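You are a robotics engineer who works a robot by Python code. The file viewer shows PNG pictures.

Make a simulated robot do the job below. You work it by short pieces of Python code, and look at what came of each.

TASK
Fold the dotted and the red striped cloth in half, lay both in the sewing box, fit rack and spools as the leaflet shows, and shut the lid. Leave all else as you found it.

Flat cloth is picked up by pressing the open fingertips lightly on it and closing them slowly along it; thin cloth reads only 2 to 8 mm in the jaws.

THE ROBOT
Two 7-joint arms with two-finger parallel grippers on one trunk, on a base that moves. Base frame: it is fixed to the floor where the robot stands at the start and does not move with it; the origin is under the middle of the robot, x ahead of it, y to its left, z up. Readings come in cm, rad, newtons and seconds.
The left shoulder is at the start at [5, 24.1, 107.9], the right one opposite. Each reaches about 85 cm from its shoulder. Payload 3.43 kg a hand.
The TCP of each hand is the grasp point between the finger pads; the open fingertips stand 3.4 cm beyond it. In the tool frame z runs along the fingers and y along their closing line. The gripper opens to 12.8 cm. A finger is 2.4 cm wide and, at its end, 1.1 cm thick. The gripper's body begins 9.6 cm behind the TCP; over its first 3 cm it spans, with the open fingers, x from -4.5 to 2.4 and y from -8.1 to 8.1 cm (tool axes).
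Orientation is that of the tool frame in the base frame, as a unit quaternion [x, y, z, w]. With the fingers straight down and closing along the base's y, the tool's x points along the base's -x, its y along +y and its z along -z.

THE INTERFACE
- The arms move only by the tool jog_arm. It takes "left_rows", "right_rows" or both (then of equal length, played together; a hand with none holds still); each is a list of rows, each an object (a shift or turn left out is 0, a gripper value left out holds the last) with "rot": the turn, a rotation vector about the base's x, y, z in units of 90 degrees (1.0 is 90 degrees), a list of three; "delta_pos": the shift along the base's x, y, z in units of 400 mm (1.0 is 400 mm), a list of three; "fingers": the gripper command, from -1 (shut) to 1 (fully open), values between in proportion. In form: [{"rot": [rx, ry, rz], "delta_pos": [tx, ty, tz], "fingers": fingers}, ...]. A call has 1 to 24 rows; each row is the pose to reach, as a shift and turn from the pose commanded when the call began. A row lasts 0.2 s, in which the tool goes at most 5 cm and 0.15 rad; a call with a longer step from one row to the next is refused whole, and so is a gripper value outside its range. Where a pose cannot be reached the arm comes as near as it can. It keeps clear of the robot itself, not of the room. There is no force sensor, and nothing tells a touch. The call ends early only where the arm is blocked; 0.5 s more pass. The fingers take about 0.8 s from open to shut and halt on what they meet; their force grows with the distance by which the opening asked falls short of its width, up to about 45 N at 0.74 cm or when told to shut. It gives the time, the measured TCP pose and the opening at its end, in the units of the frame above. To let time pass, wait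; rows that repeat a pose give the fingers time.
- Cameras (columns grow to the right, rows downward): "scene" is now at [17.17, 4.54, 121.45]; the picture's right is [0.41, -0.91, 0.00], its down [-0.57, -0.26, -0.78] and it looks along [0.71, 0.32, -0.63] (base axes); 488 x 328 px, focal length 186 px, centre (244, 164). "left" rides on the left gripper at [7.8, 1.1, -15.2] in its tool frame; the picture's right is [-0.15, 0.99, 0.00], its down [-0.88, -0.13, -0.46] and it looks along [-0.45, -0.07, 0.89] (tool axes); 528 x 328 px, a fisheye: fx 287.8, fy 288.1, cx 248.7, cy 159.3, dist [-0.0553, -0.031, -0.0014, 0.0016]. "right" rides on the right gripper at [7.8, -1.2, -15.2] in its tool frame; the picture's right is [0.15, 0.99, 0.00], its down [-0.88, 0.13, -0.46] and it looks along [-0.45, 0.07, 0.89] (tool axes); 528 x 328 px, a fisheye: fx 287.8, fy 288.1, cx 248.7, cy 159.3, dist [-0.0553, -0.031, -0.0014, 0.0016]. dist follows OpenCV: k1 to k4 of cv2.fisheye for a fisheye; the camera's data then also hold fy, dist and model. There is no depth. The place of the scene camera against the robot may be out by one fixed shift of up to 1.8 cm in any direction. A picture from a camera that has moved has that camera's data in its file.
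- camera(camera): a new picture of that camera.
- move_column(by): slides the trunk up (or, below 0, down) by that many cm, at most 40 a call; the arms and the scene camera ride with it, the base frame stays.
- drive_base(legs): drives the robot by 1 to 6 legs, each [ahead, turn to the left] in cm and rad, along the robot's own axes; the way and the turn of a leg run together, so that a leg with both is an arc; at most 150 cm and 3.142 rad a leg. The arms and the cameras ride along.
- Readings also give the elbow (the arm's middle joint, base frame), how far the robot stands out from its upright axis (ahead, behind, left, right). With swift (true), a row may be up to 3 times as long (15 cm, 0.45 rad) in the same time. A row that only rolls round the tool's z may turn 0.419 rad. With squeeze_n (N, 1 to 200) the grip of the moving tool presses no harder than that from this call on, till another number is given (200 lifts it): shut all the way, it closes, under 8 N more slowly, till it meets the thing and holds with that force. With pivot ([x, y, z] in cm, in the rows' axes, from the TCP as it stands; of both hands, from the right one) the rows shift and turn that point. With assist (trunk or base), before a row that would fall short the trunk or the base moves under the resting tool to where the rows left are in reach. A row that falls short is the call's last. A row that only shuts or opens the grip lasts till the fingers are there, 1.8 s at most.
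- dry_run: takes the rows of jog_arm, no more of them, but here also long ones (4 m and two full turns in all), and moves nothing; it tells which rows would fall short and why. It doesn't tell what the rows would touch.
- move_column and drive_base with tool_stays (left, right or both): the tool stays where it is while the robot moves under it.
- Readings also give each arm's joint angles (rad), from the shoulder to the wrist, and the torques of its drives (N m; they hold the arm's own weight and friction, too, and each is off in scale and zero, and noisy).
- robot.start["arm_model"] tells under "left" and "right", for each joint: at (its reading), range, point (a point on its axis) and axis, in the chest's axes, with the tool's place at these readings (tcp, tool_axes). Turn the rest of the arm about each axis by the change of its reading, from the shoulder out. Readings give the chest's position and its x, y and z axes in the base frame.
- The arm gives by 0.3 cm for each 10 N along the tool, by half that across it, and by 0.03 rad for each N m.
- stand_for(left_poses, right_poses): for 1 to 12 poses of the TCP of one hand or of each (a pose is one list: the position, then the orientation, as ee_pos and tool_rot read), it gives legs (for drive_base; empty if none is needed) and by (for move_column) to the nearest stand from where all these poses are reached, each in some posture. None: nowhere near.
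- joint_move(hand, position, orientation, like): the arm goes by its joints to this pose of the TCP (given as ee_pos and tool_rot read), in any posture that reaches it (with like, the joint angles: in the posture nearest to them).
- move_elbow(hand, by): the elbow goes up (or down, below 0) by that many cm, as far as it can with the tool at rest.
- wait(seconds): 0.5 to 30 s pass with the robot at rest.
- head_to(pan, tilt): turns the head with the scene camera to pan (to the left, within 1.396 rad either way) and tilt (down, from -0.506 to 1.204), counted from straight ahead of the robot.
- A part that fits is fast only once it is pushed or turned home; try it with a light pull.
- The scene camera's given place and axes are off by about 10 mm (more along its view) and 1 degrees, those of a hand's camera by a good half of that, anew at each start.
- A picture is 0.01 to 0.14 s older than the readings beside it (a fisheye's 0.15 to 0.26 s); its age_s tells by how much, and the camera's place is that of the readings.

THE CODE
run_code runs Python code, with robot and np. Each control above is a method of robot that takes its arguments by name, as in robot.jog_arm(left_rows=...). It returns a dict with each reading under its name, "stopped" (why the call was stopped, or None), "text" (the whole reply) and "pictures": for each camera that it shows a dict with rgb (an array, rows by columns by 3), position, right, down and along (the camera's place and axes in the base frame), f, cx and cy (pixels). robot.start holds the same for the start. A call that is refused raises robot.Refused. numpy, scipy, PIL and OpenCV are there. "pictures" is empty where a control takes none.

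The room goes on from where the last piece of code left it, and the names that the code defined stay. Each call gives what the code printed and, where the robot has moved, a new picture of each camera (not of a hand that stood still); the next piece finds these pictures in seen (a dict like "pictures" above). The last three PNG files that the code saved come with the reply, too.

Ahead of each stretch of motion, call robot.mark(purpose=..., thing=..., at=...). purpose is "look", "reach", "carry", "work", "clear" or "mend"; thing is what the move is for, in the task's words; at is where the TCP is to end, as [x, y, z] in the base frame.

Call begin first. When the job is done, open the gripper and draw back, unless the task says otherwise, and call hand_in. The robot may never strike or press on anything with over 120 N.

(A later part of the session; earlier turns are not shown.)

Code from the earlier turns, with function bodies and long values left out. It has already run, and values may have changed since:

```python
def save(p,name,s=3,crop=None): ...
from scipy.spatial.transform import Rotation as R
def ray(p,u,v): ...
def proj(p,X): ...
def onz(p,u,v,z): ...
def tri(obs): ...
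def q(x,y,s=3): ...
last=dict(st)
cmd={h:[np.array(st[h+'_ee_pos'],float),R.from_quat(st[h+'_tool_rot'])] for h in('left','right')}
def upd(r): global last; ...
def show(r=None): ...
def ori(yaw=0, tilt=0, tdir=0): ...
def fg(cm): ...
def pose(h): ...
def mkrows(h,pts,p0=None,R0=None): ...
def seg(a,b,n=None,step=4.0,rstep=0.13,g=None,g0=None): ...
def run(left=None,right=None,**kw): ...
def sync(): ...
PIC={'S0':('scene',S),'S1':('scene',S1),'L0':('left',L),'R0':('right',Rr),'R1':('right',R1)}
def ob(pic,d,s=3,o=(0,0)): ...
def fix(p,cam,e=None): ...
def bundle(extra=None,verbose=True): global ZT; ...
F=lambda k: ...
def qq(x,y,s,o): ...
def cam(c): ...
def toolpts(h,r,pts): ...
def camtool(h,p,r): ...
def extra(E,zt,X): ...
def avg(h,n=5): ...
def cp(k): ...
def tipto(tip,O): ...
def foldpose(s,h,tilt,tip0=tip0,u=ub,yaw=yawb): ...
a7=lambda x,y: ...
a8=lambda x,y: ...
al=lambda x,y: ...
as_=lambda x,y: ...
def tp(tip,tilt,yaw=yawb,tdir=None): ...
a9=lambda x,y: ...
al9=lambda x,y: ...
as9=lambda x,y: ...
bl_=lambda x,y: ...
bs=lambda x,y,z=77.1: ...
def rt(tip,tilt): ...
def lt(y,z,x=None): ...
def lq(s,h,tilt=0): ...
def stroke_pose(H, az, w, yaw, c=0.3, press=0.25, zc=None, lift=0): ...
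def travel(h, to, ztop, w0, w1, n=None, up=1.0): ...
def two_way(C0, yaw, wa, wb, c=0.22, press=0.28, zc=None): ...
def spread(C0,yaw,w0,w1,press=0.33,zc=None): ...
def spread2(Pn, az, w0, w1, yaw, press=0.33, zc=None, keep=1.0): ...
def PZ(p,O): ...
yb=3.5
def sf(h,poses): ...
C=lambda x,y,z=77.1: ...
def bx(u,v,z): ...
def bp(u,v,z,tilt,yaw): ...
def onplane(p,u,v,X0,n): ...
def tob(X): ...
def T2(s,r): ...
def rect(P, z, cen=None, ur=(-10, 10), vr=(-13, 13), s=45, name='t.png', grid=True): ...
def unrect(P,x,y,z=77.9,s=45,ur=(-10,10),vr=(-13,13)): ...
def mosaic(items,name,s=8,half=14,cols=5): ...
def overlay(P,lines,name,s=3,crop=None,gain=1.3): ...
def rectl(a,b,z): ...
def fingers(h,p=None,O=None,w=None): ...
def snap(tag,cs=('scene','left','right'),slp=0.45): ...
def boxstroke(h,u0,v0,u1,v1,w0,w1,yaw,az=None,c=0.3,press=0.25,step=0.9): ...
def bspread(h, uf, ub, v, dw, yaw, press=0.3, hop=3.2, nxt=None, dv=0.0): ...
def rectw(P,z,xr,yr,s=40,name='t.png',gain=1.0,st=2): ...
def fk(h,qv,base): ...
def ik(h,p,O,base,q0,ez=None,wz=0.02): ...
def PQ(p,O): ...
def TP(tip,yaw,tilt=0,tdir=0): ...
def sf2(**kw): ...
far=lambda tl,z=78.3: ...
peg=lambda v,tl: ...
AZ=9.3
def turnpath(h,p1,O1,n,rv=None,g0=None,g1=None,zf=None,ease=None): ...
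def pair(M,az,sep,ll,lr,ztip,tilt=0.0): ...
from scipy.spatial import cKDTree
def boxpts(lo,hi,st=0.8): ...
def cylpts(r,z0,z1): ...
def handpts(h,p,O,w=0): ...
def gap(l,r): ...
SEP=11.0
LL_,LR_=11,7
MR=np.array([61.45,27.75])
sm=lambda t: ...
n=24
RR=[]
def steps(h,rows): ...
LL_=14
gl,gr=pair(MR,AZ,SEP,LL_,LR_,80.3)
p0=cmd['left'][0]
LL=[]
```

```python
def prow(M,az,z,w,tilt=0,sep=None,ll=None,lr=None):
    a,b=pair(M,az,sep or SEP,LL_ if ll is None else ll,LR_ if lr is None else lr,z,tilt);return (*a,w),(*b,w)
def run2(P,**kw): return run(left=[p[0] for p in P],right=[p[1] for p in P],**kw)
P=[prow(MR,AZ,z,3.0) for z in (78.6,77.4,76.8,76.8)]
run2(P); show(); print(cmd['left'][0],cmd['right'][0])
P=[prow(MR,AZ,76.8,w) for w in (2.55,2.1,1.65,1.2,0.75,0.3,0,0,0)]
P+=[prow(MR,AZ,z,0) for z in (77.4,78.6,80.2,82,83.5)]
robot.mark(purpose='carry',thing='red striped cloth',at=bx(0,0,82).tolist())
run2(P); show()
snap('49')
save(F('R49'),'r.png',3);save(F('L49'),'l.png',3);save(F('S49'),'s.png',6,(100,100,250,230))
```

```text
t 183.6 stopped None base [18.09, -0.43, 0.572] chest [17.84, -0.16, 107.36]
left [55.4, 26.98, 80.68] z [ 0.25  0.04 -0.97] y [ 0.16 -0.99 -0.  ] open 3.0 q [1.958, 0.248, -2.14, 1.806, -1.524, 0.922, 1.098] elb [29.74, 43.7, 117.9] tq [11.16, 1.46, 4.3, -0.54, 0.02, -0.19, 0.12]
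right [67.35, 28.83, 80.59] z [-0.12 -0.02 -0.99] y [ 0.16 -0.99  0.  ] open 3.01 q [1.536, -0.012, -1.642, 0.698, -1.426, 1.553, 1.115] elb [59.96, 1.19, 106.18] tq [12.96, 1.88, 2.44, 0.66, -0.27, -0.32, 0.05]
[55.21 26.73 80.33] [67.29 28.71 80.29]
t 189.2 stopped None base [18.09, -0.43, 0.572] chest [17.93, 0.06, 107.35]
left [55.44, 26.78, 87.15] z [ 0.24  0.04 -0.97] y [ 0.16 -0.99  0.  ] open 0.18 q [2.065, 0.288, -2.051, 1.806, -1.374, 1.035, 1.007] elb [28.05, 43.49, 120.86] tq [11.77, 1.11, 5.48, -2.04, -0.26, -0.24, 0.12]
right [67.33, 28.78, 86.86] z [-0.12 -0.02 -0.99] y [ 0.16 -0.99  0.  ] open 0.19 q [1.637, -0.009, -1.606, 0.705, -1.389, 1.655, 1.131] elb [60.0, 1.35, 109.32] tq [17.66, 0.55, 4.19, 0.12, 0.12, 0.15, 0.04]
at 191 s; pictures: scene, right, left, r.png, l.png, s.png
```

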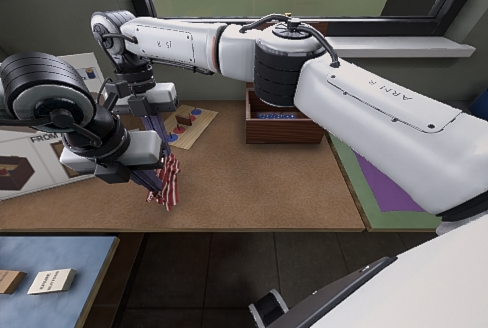

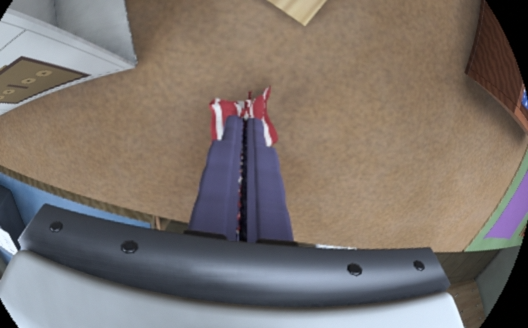

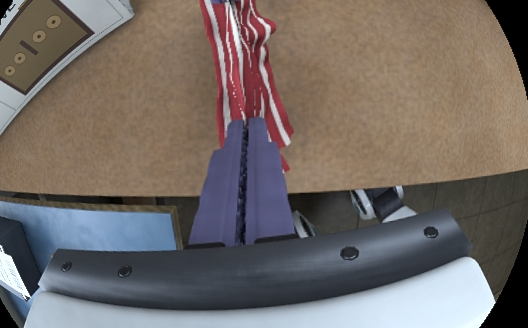

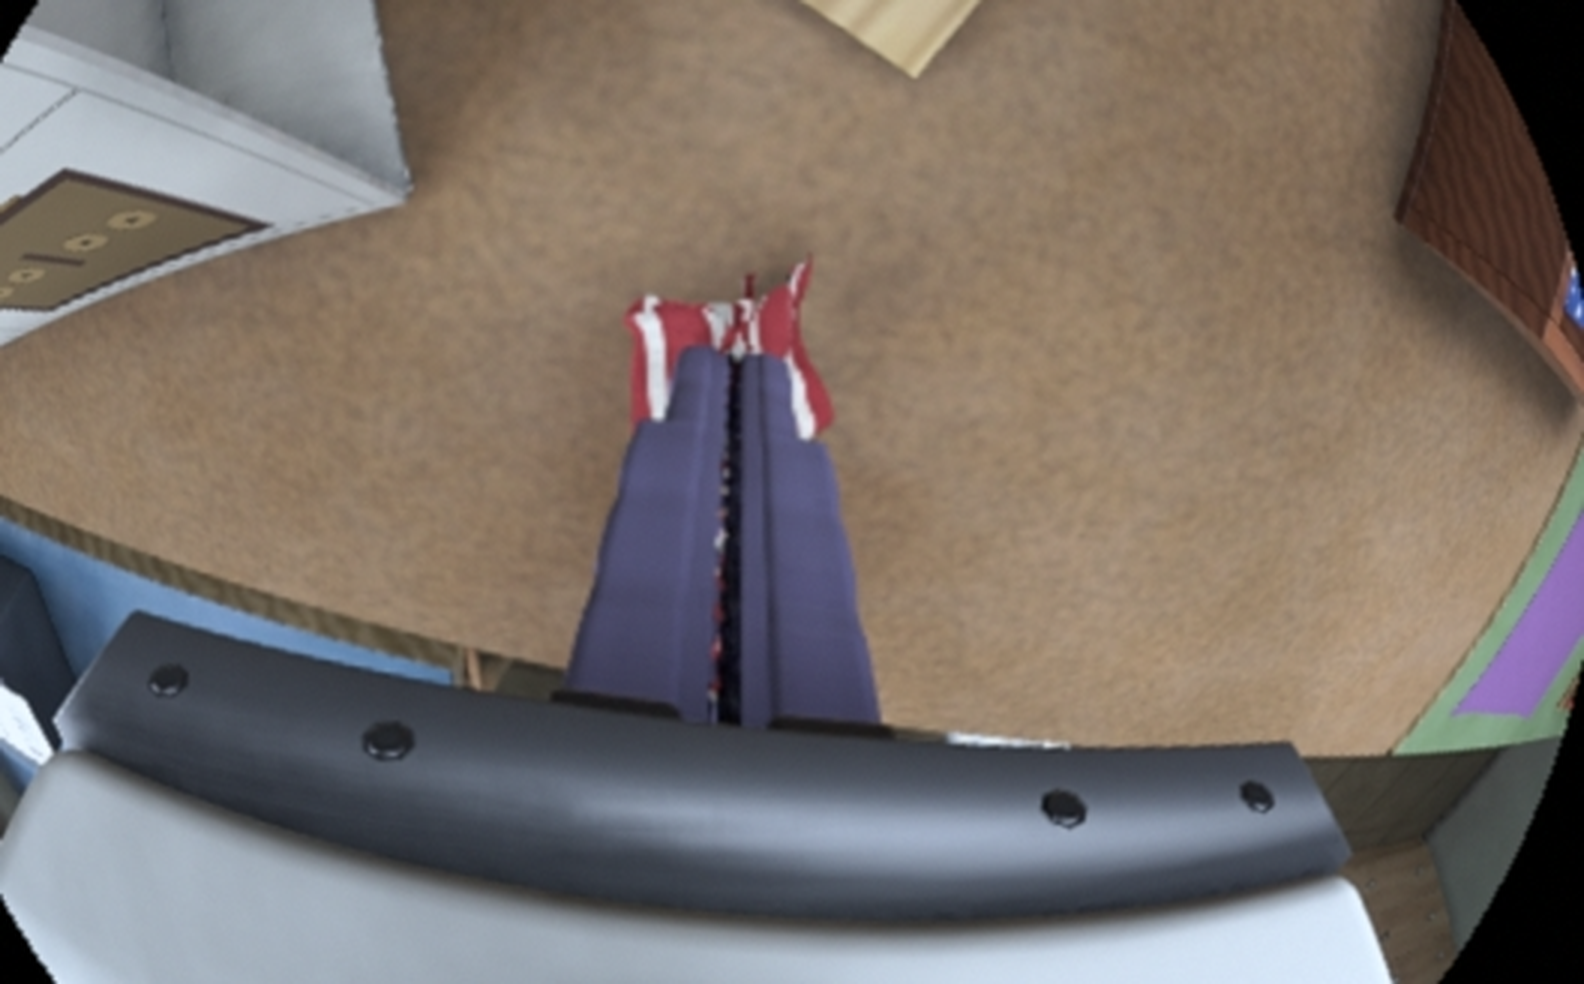

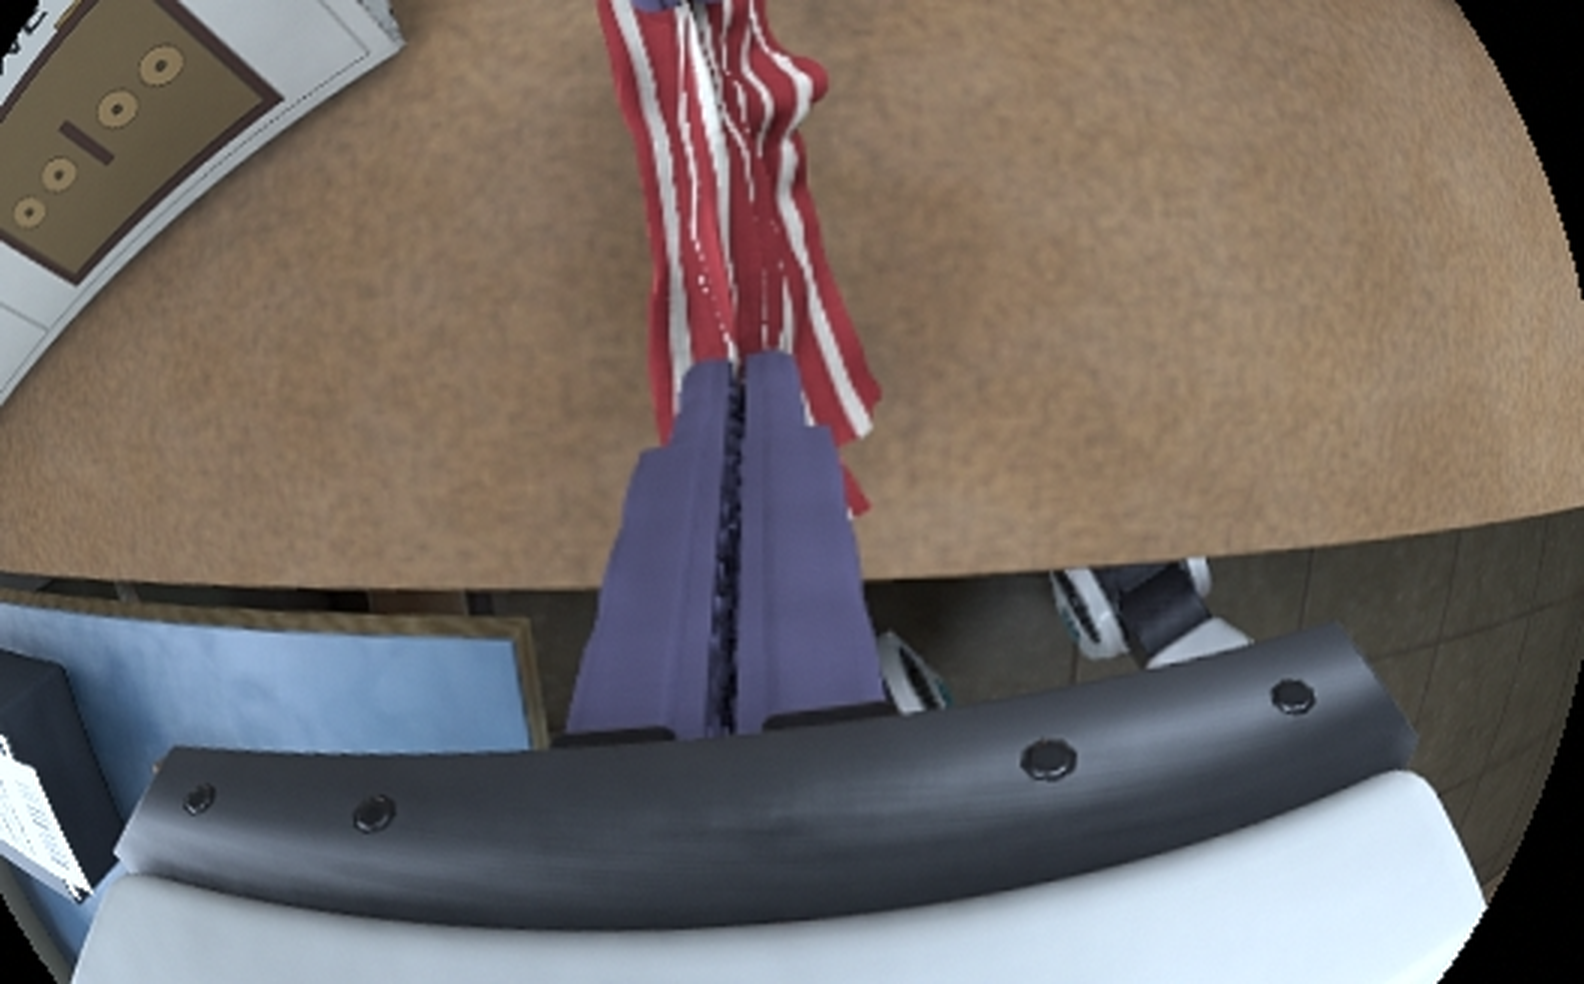

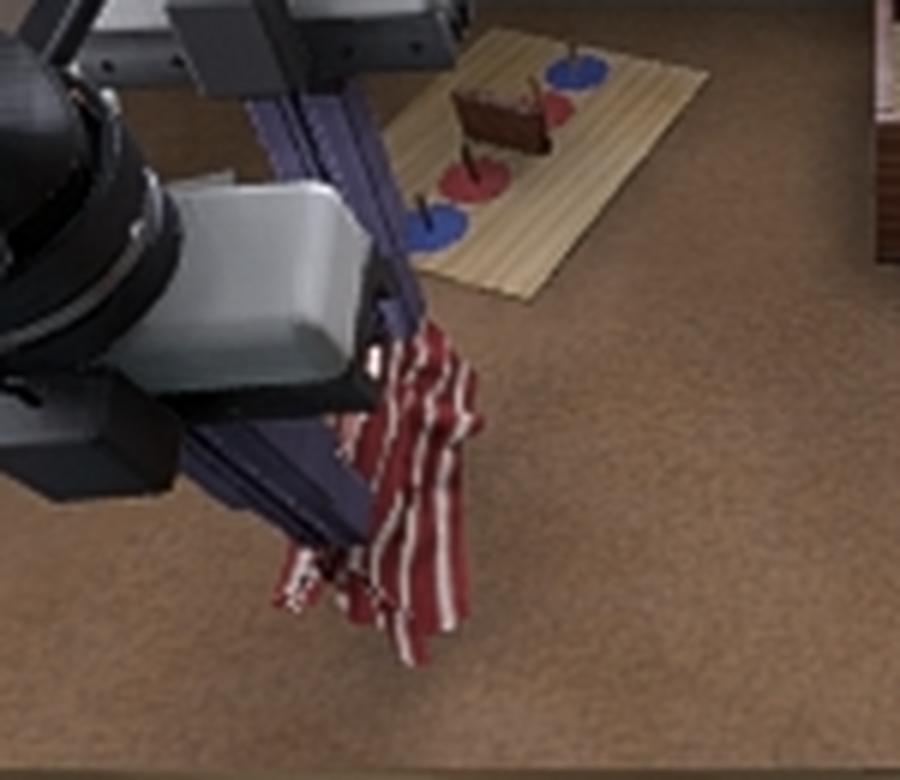

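```python
SEP=10.8
n=10;P=[]
M0=np.array([56.9,18.6])
for i in range(1,n+1):
    t=i/n;s=sm(t)*.6+t*.4
    P.append(prow(MR+(M0-MR)*s,AZ+(-41.5-AZ)*s,83.5+(95.5-83.5)*(1-(1-t)**1.6),0))
Lr=[p[0] for p in P];Rr=[p[1] for p in P]
print(steps('left',Lr),steps('right',Rr))
d=robot.dry_run(left_rows=mkrows('left',Lr),right_rows=mkrows('right',Rr))['text'];print(d[:600])
if 'every row' in d:
    robot.mark(purpose='carry',thing='red striped cloth',at=P[-1][0][0].tolist())
    run2(P); show()
    snap('50')
    save(F('R50'),'r.png',2);save(F('L50'),'l.png',2);save(F('S50'),'s.png',3)
```

```text
(np.float64(1.882531189895439), 0.11419759108968953) (np.float64(2.380847452214688), 0.11419759108968998)
every row is in reach
t 197.3 stopped None base [18.09, -0.43, 0.572] chest [17.91, 0.06, 107.38]
left [52.38, 22.77, 99.04] z [ 0.18 -0.16 -0.97] y [-0.66 -0.75  0.  ] open 0.18 q [2.098, 0.403, -1.726, 1.758, -1.086, 1.302, 0.012] elb [24.72, 45.42, 121.72] tq [11.57, 1.13, 6.27, -1.75, -0.14, -0.44, 0.14]
right [61.31, 14.62, 98.85] z [-0.09  0.08 -0.99] y [-0.66 -0.75  0.  ] open 0.19 q [1.908, 0.579, -1.548, 1.658, -1.185, 1.658, 2.419] elb [64.88, -16.59, 116.23] tq [14.1, -0.41, 6.45, -1.19, 0.16, 0.01, 0.08]
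at 199 s; pictures: scene, right, left, r.png, l.png, s.png
```

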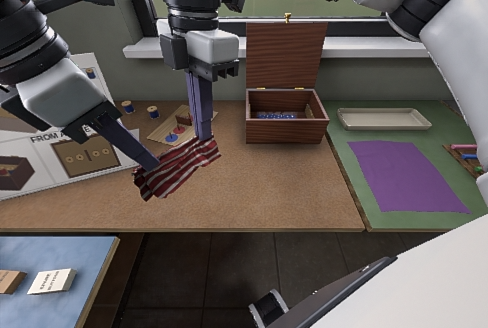

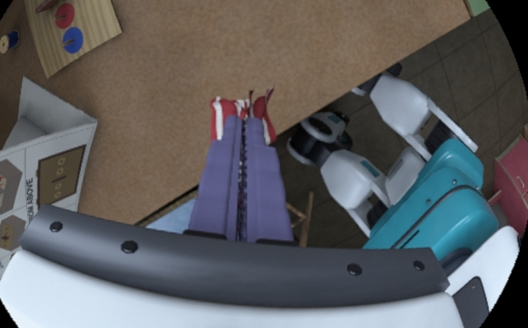

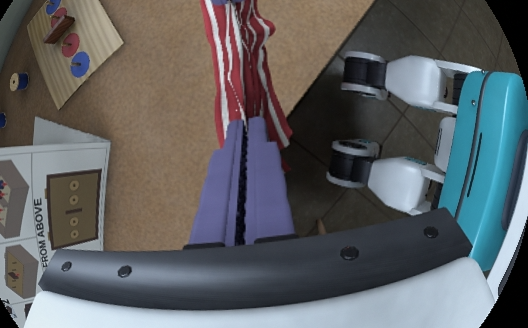

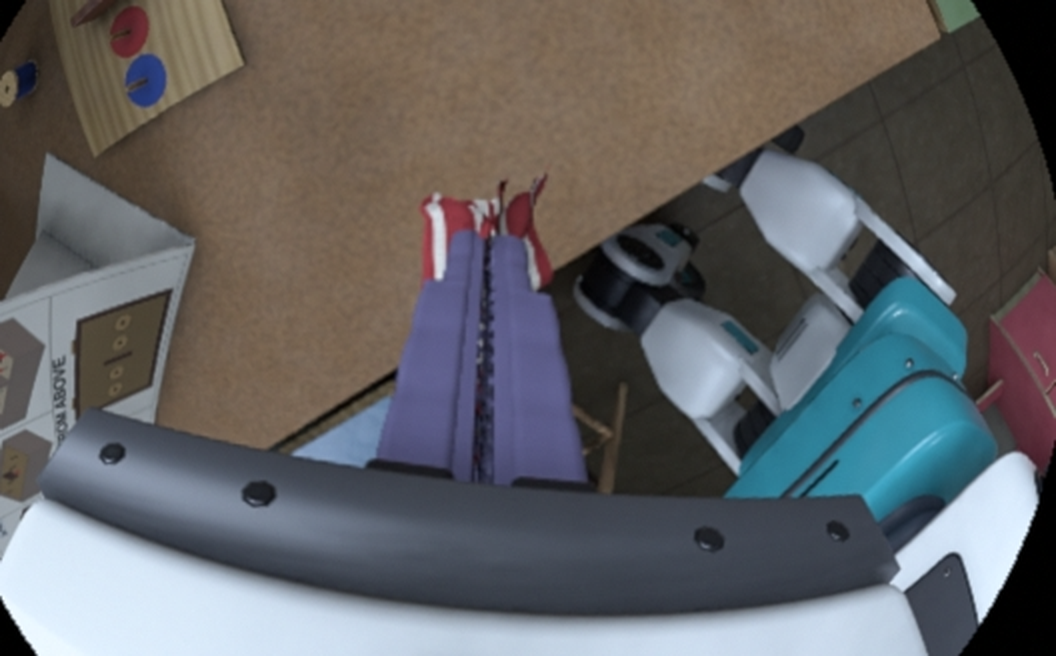

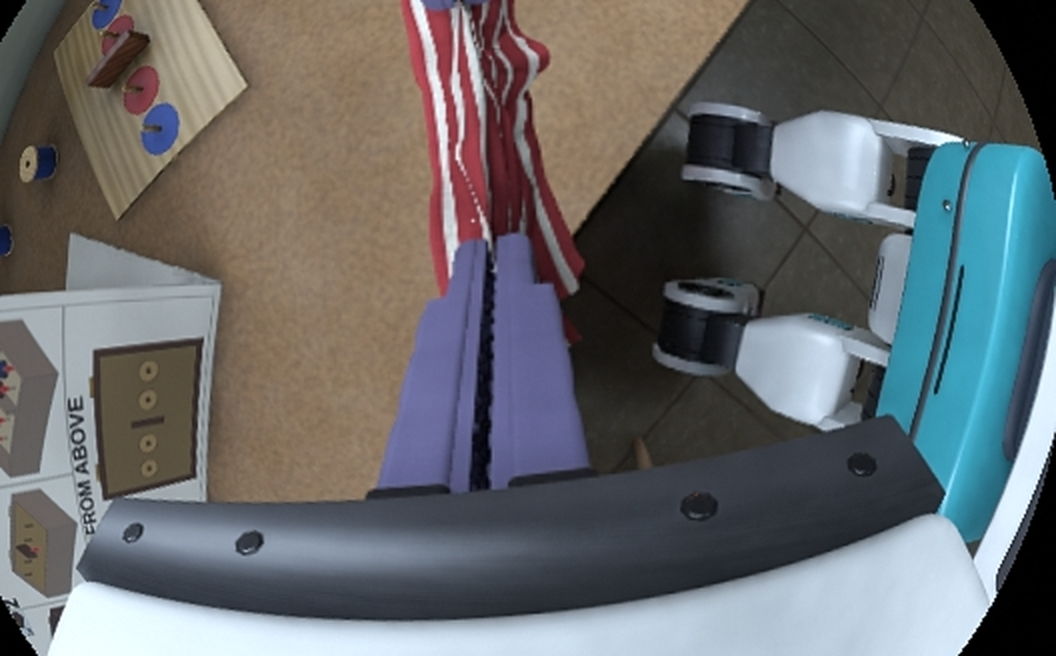

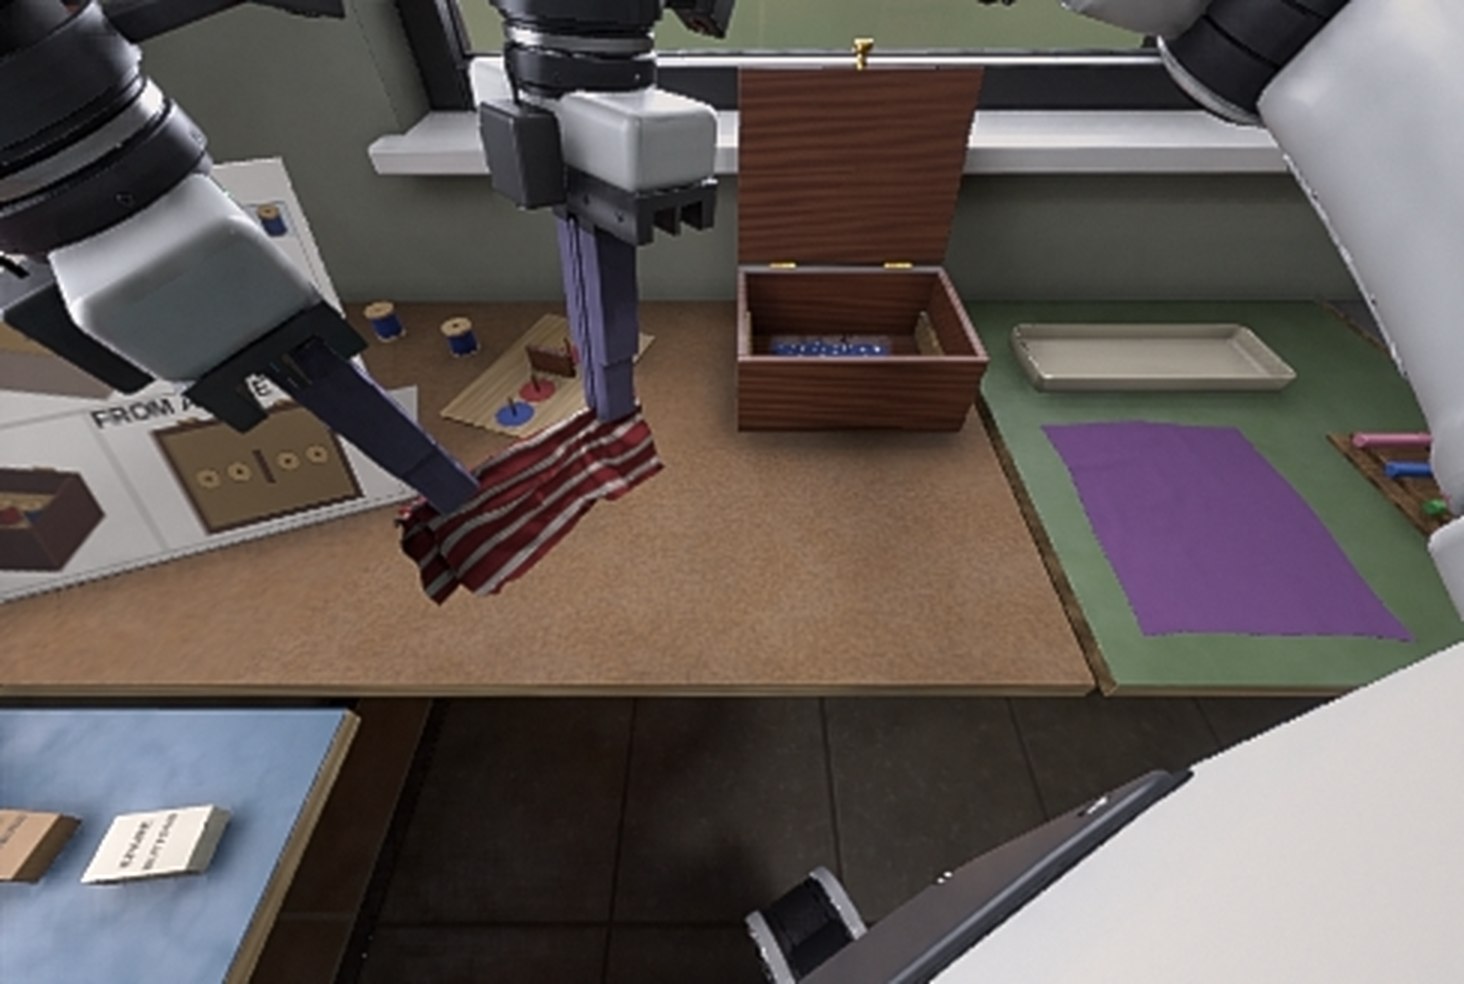

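```python
ims=[np.asarray(PIC[k][1]['rgb'])[85:165,110:250] for k in ('S46','S47','S48','S50')]
save(np.vstack([np.hstack(ims[:2]),np.hstack(ims[2:])]),'a.png',5)
rectw(F('L50'),77.1,(68,104),(8,50),s=25,name='t1.png');rectw(F('R47'),77.1,(68,104),(8,50),s=25,name='t2.png')
```

```text
at 199 s; pictures: a.png, t1.png, t2.png
```

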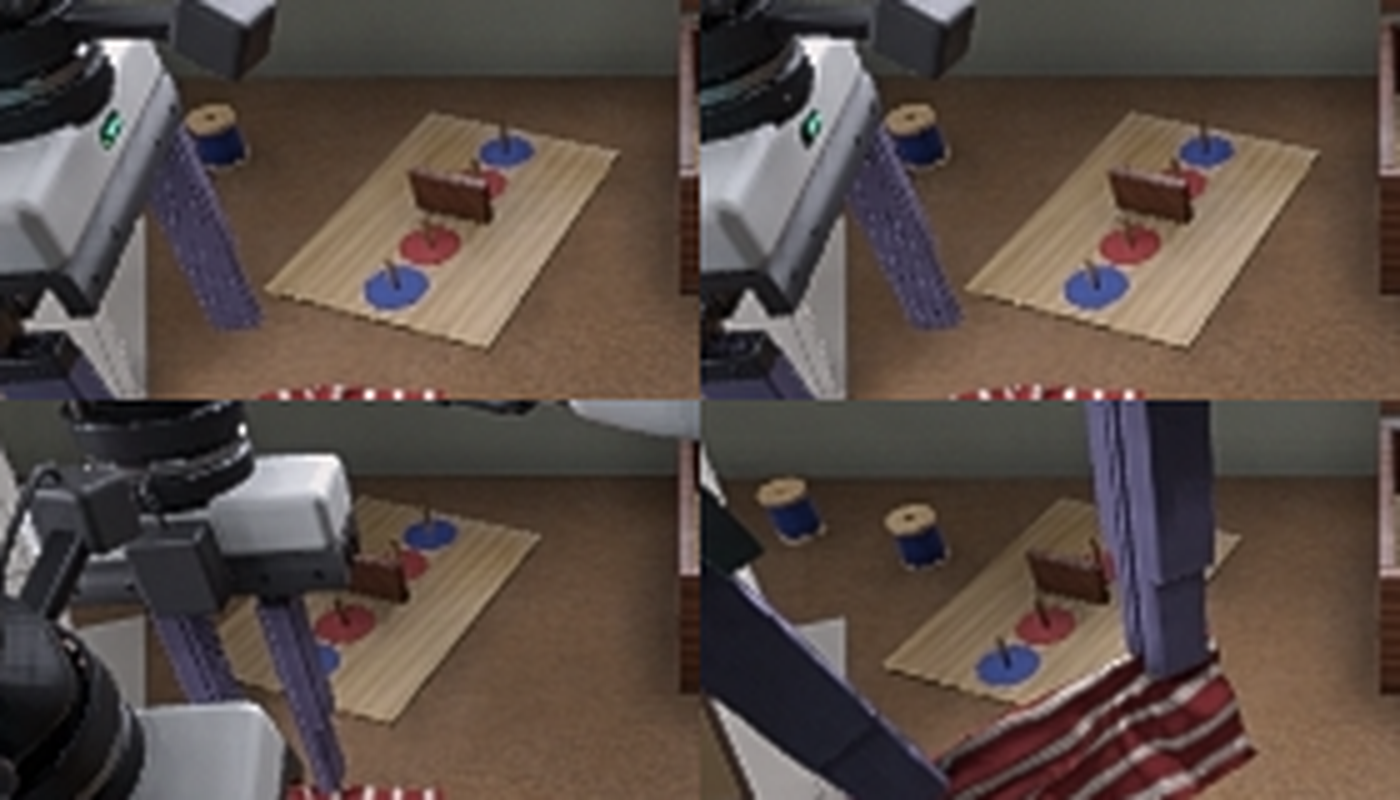

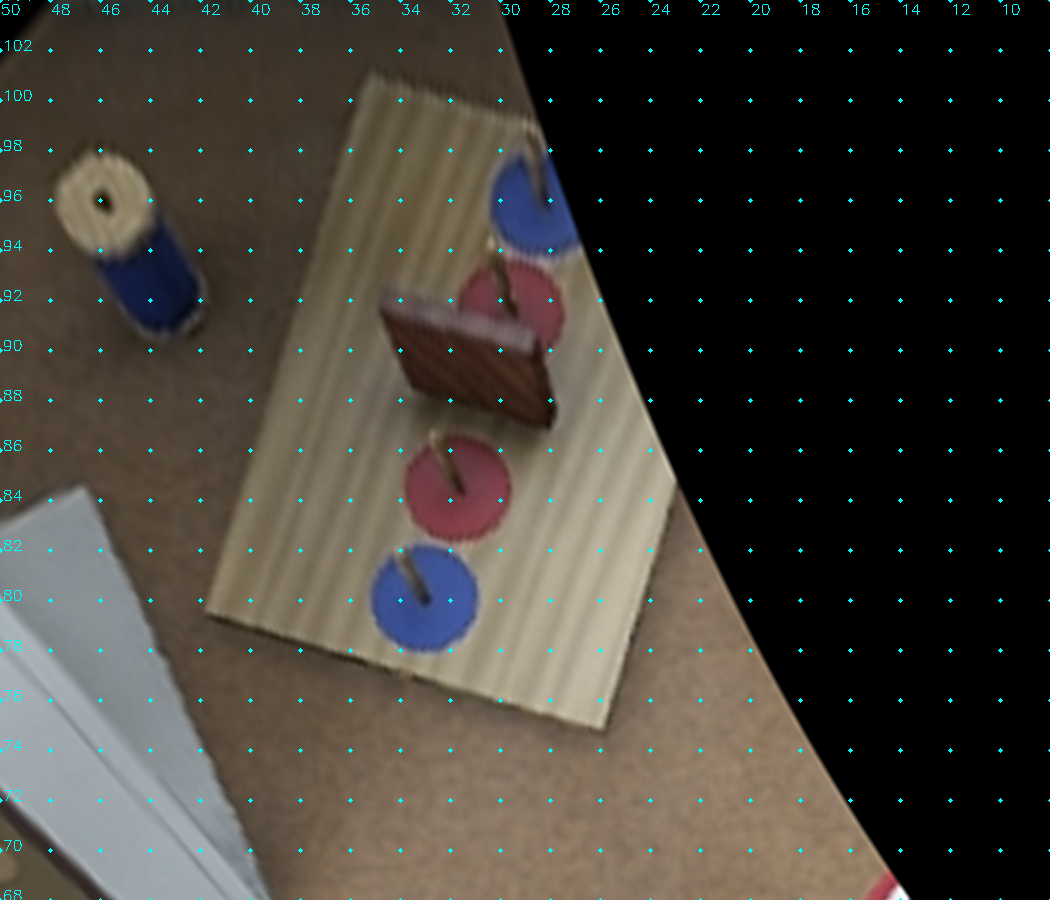

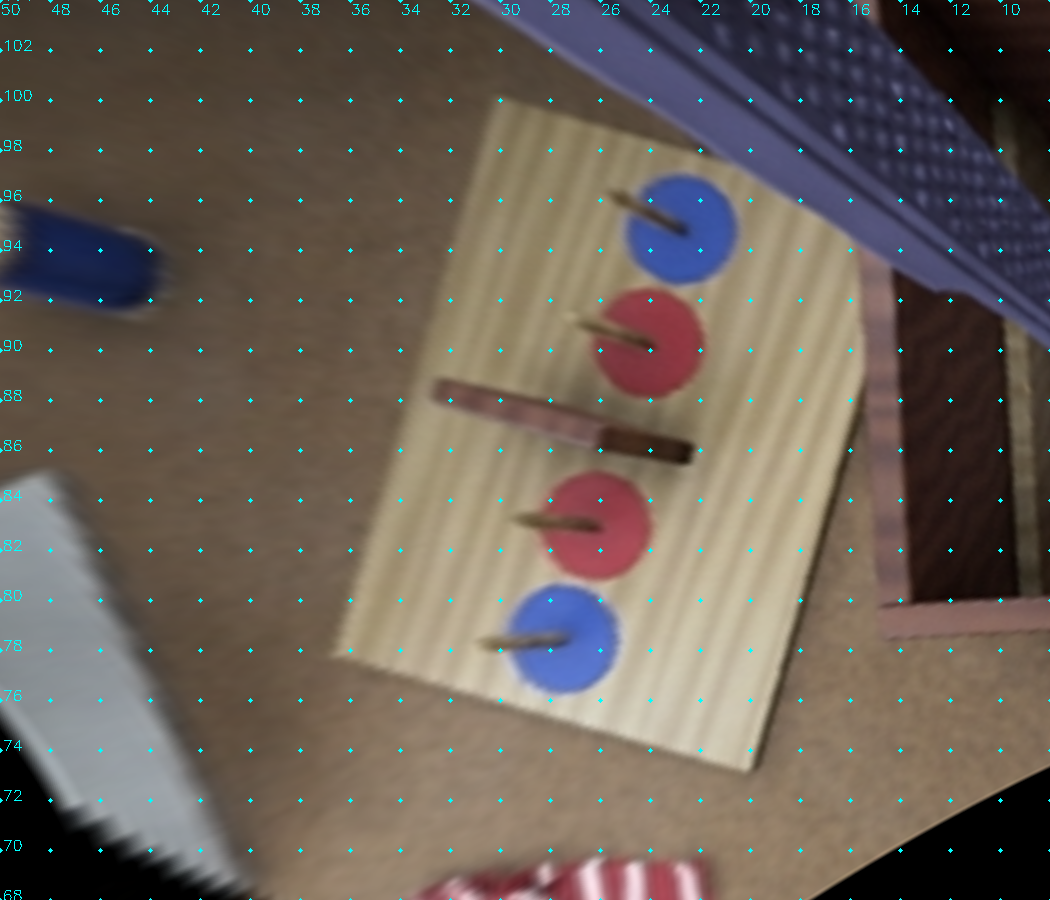

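```python
robot.mark(purpose='carry',thing='red striped cloth',at=[75.0,1.5,99.0])
r=upd(robot.drive_base(legs=[[19.5,0],[0,-0.785]])); show(); print(r['stopped'], r['stands out'])
sync()
r=upd(robot.head_to(pan=0.3,tilt=0.85))
snap('51'); show()
save(F('R51'),'r.png',2);save(F('L51'),'l.png',2);save(F('S51'),'s.png',3)
```

```text
t 205.2 stopped stopped in leg 1: the robot was blocked (the scanner: something stands in the base's way); the commanded pose is now the measured one base [31.94, 9.27, 0.572] chest [32.19, 9.26, 107.5]
left [66.61, 32.04, 99.1] z [ 0.18 -0.16 -0.97] y [-0.66 -0.75  0.  ] open 0.18 q [2.098, 0.408, -1.728, 1.765, -1.089, 1.297, 0.014] elb [39.2, 54.77, 122.09] tq [11.18, 1.54, 5.64, -2.05, -0.06, -0.39, -0.01]
right [75.49, 23.87, 98.84] z [-0.09  0.08 -0.99] y [-0.66 -0.75  0.  ] open 0.19 q [1.908, 0.579, -1.55, 1.658, -1.185, 1.658, 2.417] elb [79.21, -7.69, 116.63] tq [13.7, 0.38, 6.44, -0.77, 0.11, -0.07, 0.14]
stopped in leg 1: the robot was blocked (the scanner: something stands in the base's way); the commanded pose is now the measured one [51.9, 28.0, 40.4, 45.5]
t 207.0 stopped None base [31.94, 9.27, 0.572] chest [32.19, 9.26, 107.5]
left [66.61, 32.04, 99.1] z [ 0.18 -0.16 -0.97] y [-0.66 -0.75  0.  ] open 0.18 q [2.098, 0.408, -1.728, 1.765, -1.089, 1.297, 0.014] elb [39.2, 54.77, 122.09] tq [11.22, 1.29, 5.79, -1.99, -0.03, -0.35, 0.08]
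right [75.48, 23.87, 98.84] z [-0.09  0.08 -0.99] y [-0.66 -0.75  0.  ] open 0.19 q [1.908, 0.579, -1.55, 1.658, -1.185, 1.658, 2.417] elb [79.21, -7.69, 116.63] tq [13.96, 0.24, 6.41, -0.89, 0.08, -0.08, 0.12]
at 207 s; pictures: scene, right, left, r.png, l.png, s.png
```

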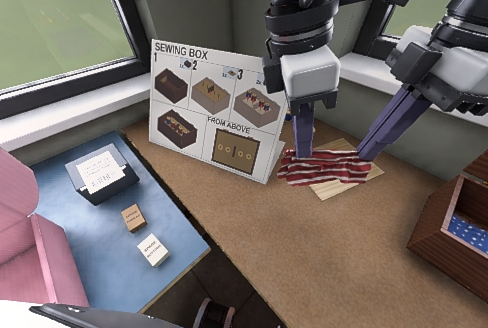

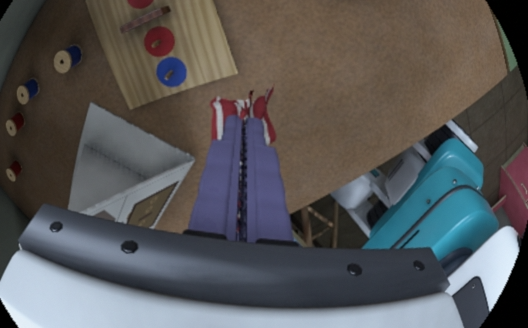

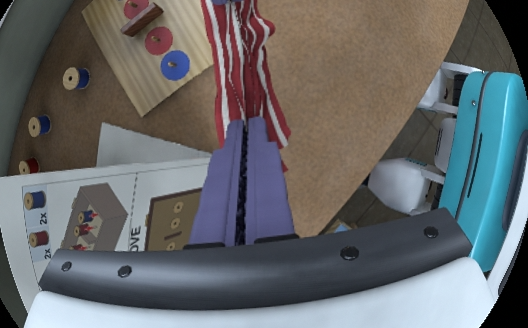

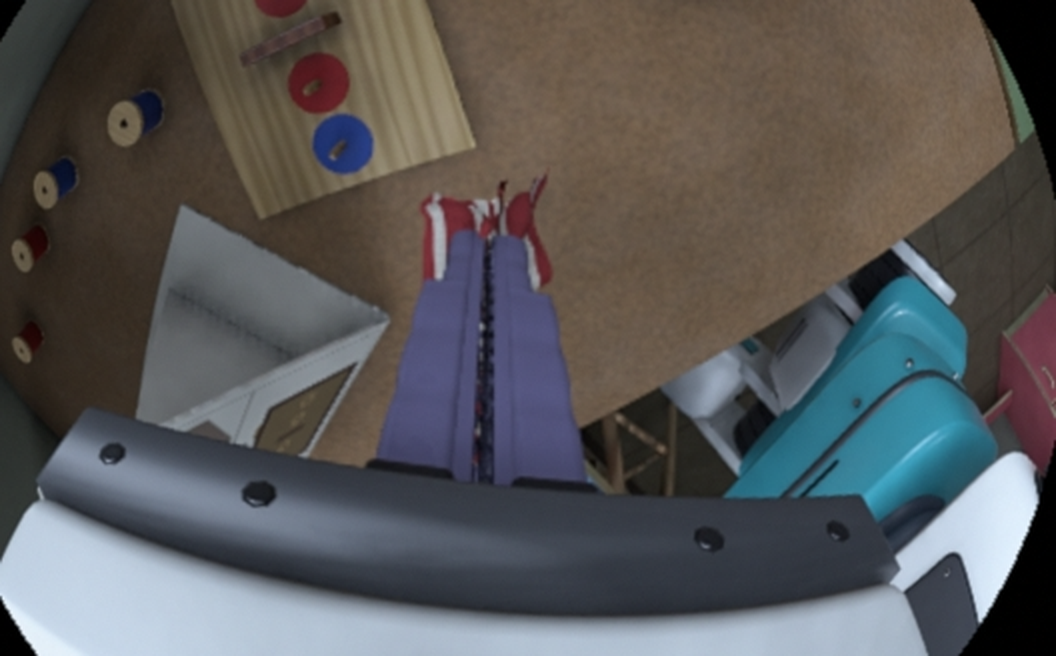

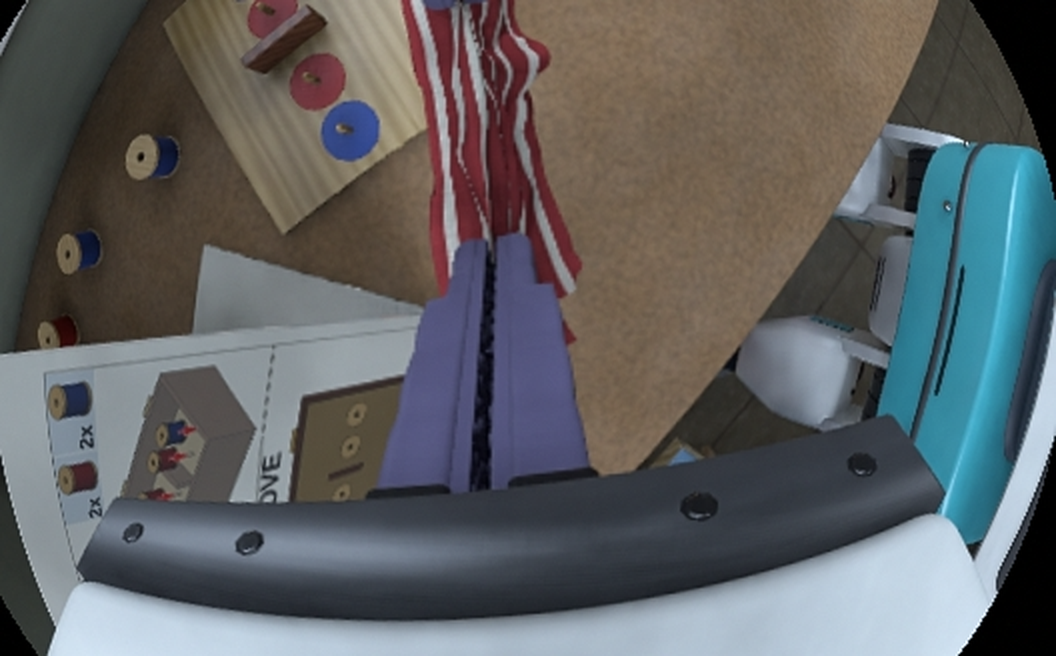

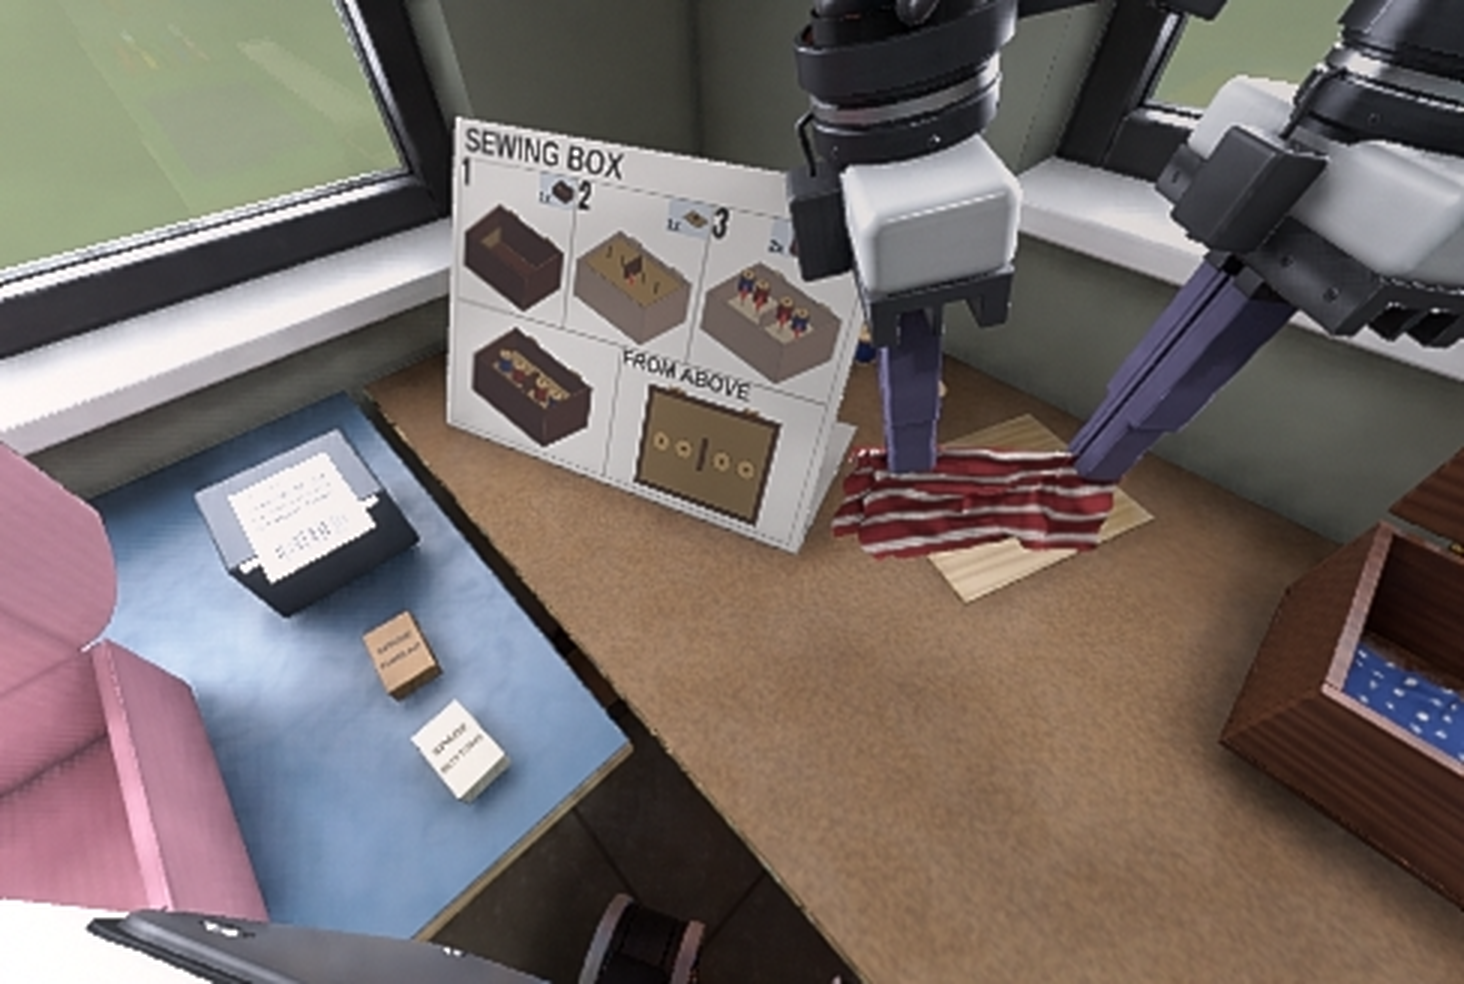

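```python
save(F('R51'),'r.png',5,(330,100,528,260));save(F('L51'),'l.png',5,(360,40,528,290))
```

```text
at 207 s; pictures: r.png, l.png
```

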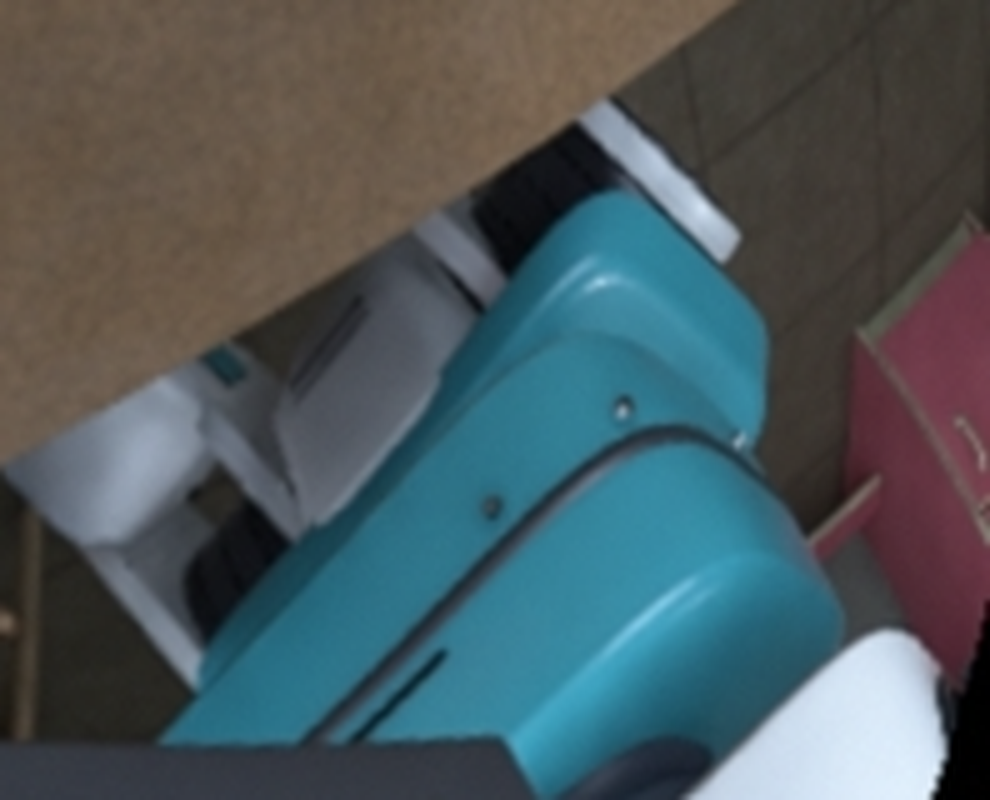

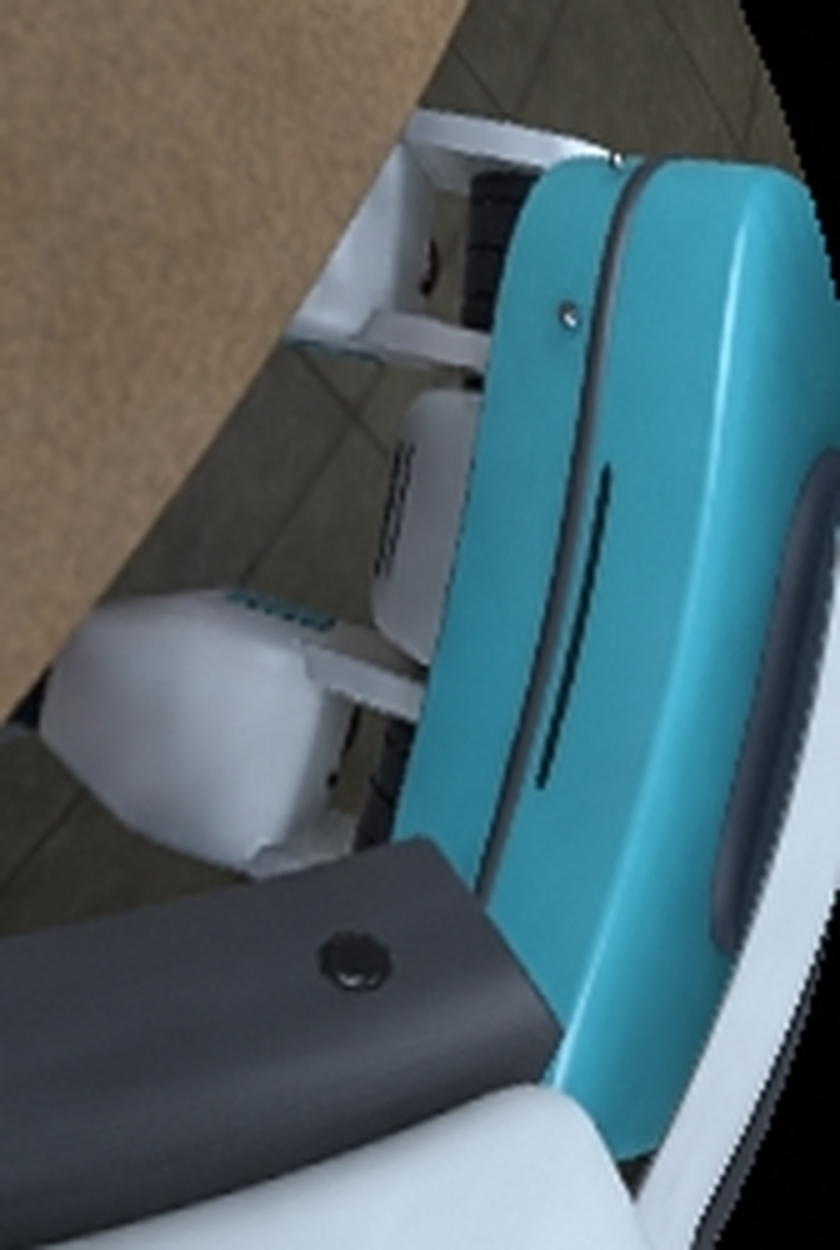

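```python
A,B=F('R51'),F('L51')
def torob(X):
    x,y,t=last['robot x, y, heading'];d=np.array(X)-[x,y,0]
    return np.round([d[0]*np.cos(t)+d[1]*np.sin(t),-d[0]*np.sin(t)+d[1]*np.cos(t),d[2]],1)
for n,(a,b) in dict(screw1=((492,507),(568,315)),screw2=((624,408),(618,158)),slot=((444,652),(607,464)),vent=((362,296),(408,447)),vent2=((298,393),(385,577)),hipR=((610,100),(418,112)),teal=((215,350),(232,597))).items():
    X,e=tri([(A,*qq(*a,5,(330,100))),(B,*qq(*b,5,(360,40)))]);print(n,torob(X),np.round(X,1),e)
A,B=F('R50'),F('L50')
for n,(a,b) in dict(kneeL=((577,285),(655,350)),).items():
    X,e=tri([(A,*q(*a,2)),(B,*q(*b,2))]);print(n,np.round(X,1),e)
P=F('S51')
print([np.round(onz(P,*q(x,y),76.43),1) for x,y in ((865,984),(640,735),(632,748),(415,940))])
P=F('R51');print([np.round(onz(P,*q(x,y,2),76.43),1) for x,y in ((580,428),(800,305),(1015,145))])
```

```text
screw1 [14.2 -7.9 87.5] [48.1 10.3 87.5] [array([0.3, 0.1]), array([-0.3,  0.1])]
screw2 [ 12.2 -12.8  87.7] [49.1  5.1 87.7] [array([0.3, 0.2]), array([-0.3,  0.1])]
slot [14.5 -4.4 90.2] [46.5 13.4 90.2] [array([0.3, 0.1]), array([-0.3,  0.1])]
vent [ 0.8 -3.1 62.6] [34.3  7.1 62.6] [array([0.9, 0.3]), array([-0.9,  0.2])]
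vent2 [ 1.2  2.6 63.4] [31.5 12.1 63.4] [array([0.2, 0.1]), array([-0.2,  0.1])]
hipR [  5.7 -17.7  70.6] [46.3 -2.6 70.6] [array([-9.3, -0.8]), array([ 7.7, -4.5])]
teal [ 6.2  4.4 60.2] [34.8 16.4 60.2] [array([-5.6, -0.4]), array([ 5.5, -2.2])]
kneeL [24.9 24.8 38.9] [array([0.3, 0. ]), array([-0.3,  0.1])]
[array([49.6, 15.2, 76.4]), array([47.5, 35.2, 76.4]), array([46.6, 34.9, 76.4]), array([30.4, 34.2, 76.4])]
[array([48.1, 32.9, 76.4]), array([49.6, 10.4, 76.4]), array([ 51.9, -22.6,  76.4])]
at 207 s; pictures: none, as the robot has not moved
```

```python
robot.mark(purpose='carry',thing='red striped cloth',at=[75.0,-1.0,99.0])
r=upd(robot.drive_base(legs=[[0,-0.55],[2.5,-0.27]])); show(); print(r['stopped'], r['stands out'])
sync()
snap('52')
save(F('R52'),'r.png',2);save(F('L52'),'l.png',2);save(F('S52'),'s.png',3)
```

```text
t 210.2 stopped None base [34.7, 8.58, -0.252] chest [34.7, 8.99, 107.39]
left [74.93, -0.56, 99.13] z [ 0.   -0.24 -0.97] y [-1.   -0.03  0.  ] open 0.18 q [2.096, 0.41, -1.726, 1.765, -1.091, 1.297, 0.014] elb [72.54, 35.4, 121.61] tq [10.84, 0.94, 5.35, -1.9, 0.06, -0.25, 0.06]
right [75.11, -12.78, 98.91] z [-0.    0.12 -0.99] y [-1.   -0.03  0.  ] open 0.19 q [1.908, 0.579, -1.548, 1.658, -1.185, 1.658, 2.417] elb [54.63, -36.54, 116.22] tq [14.27, 0.7, 6.4, -0.64, 0.13, -0.13, 0.09]
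None [51.9, 28.0, 40.5, 45.5]
at 210 s; pictures: scene, right, left, r.png, l.png, s.png
```

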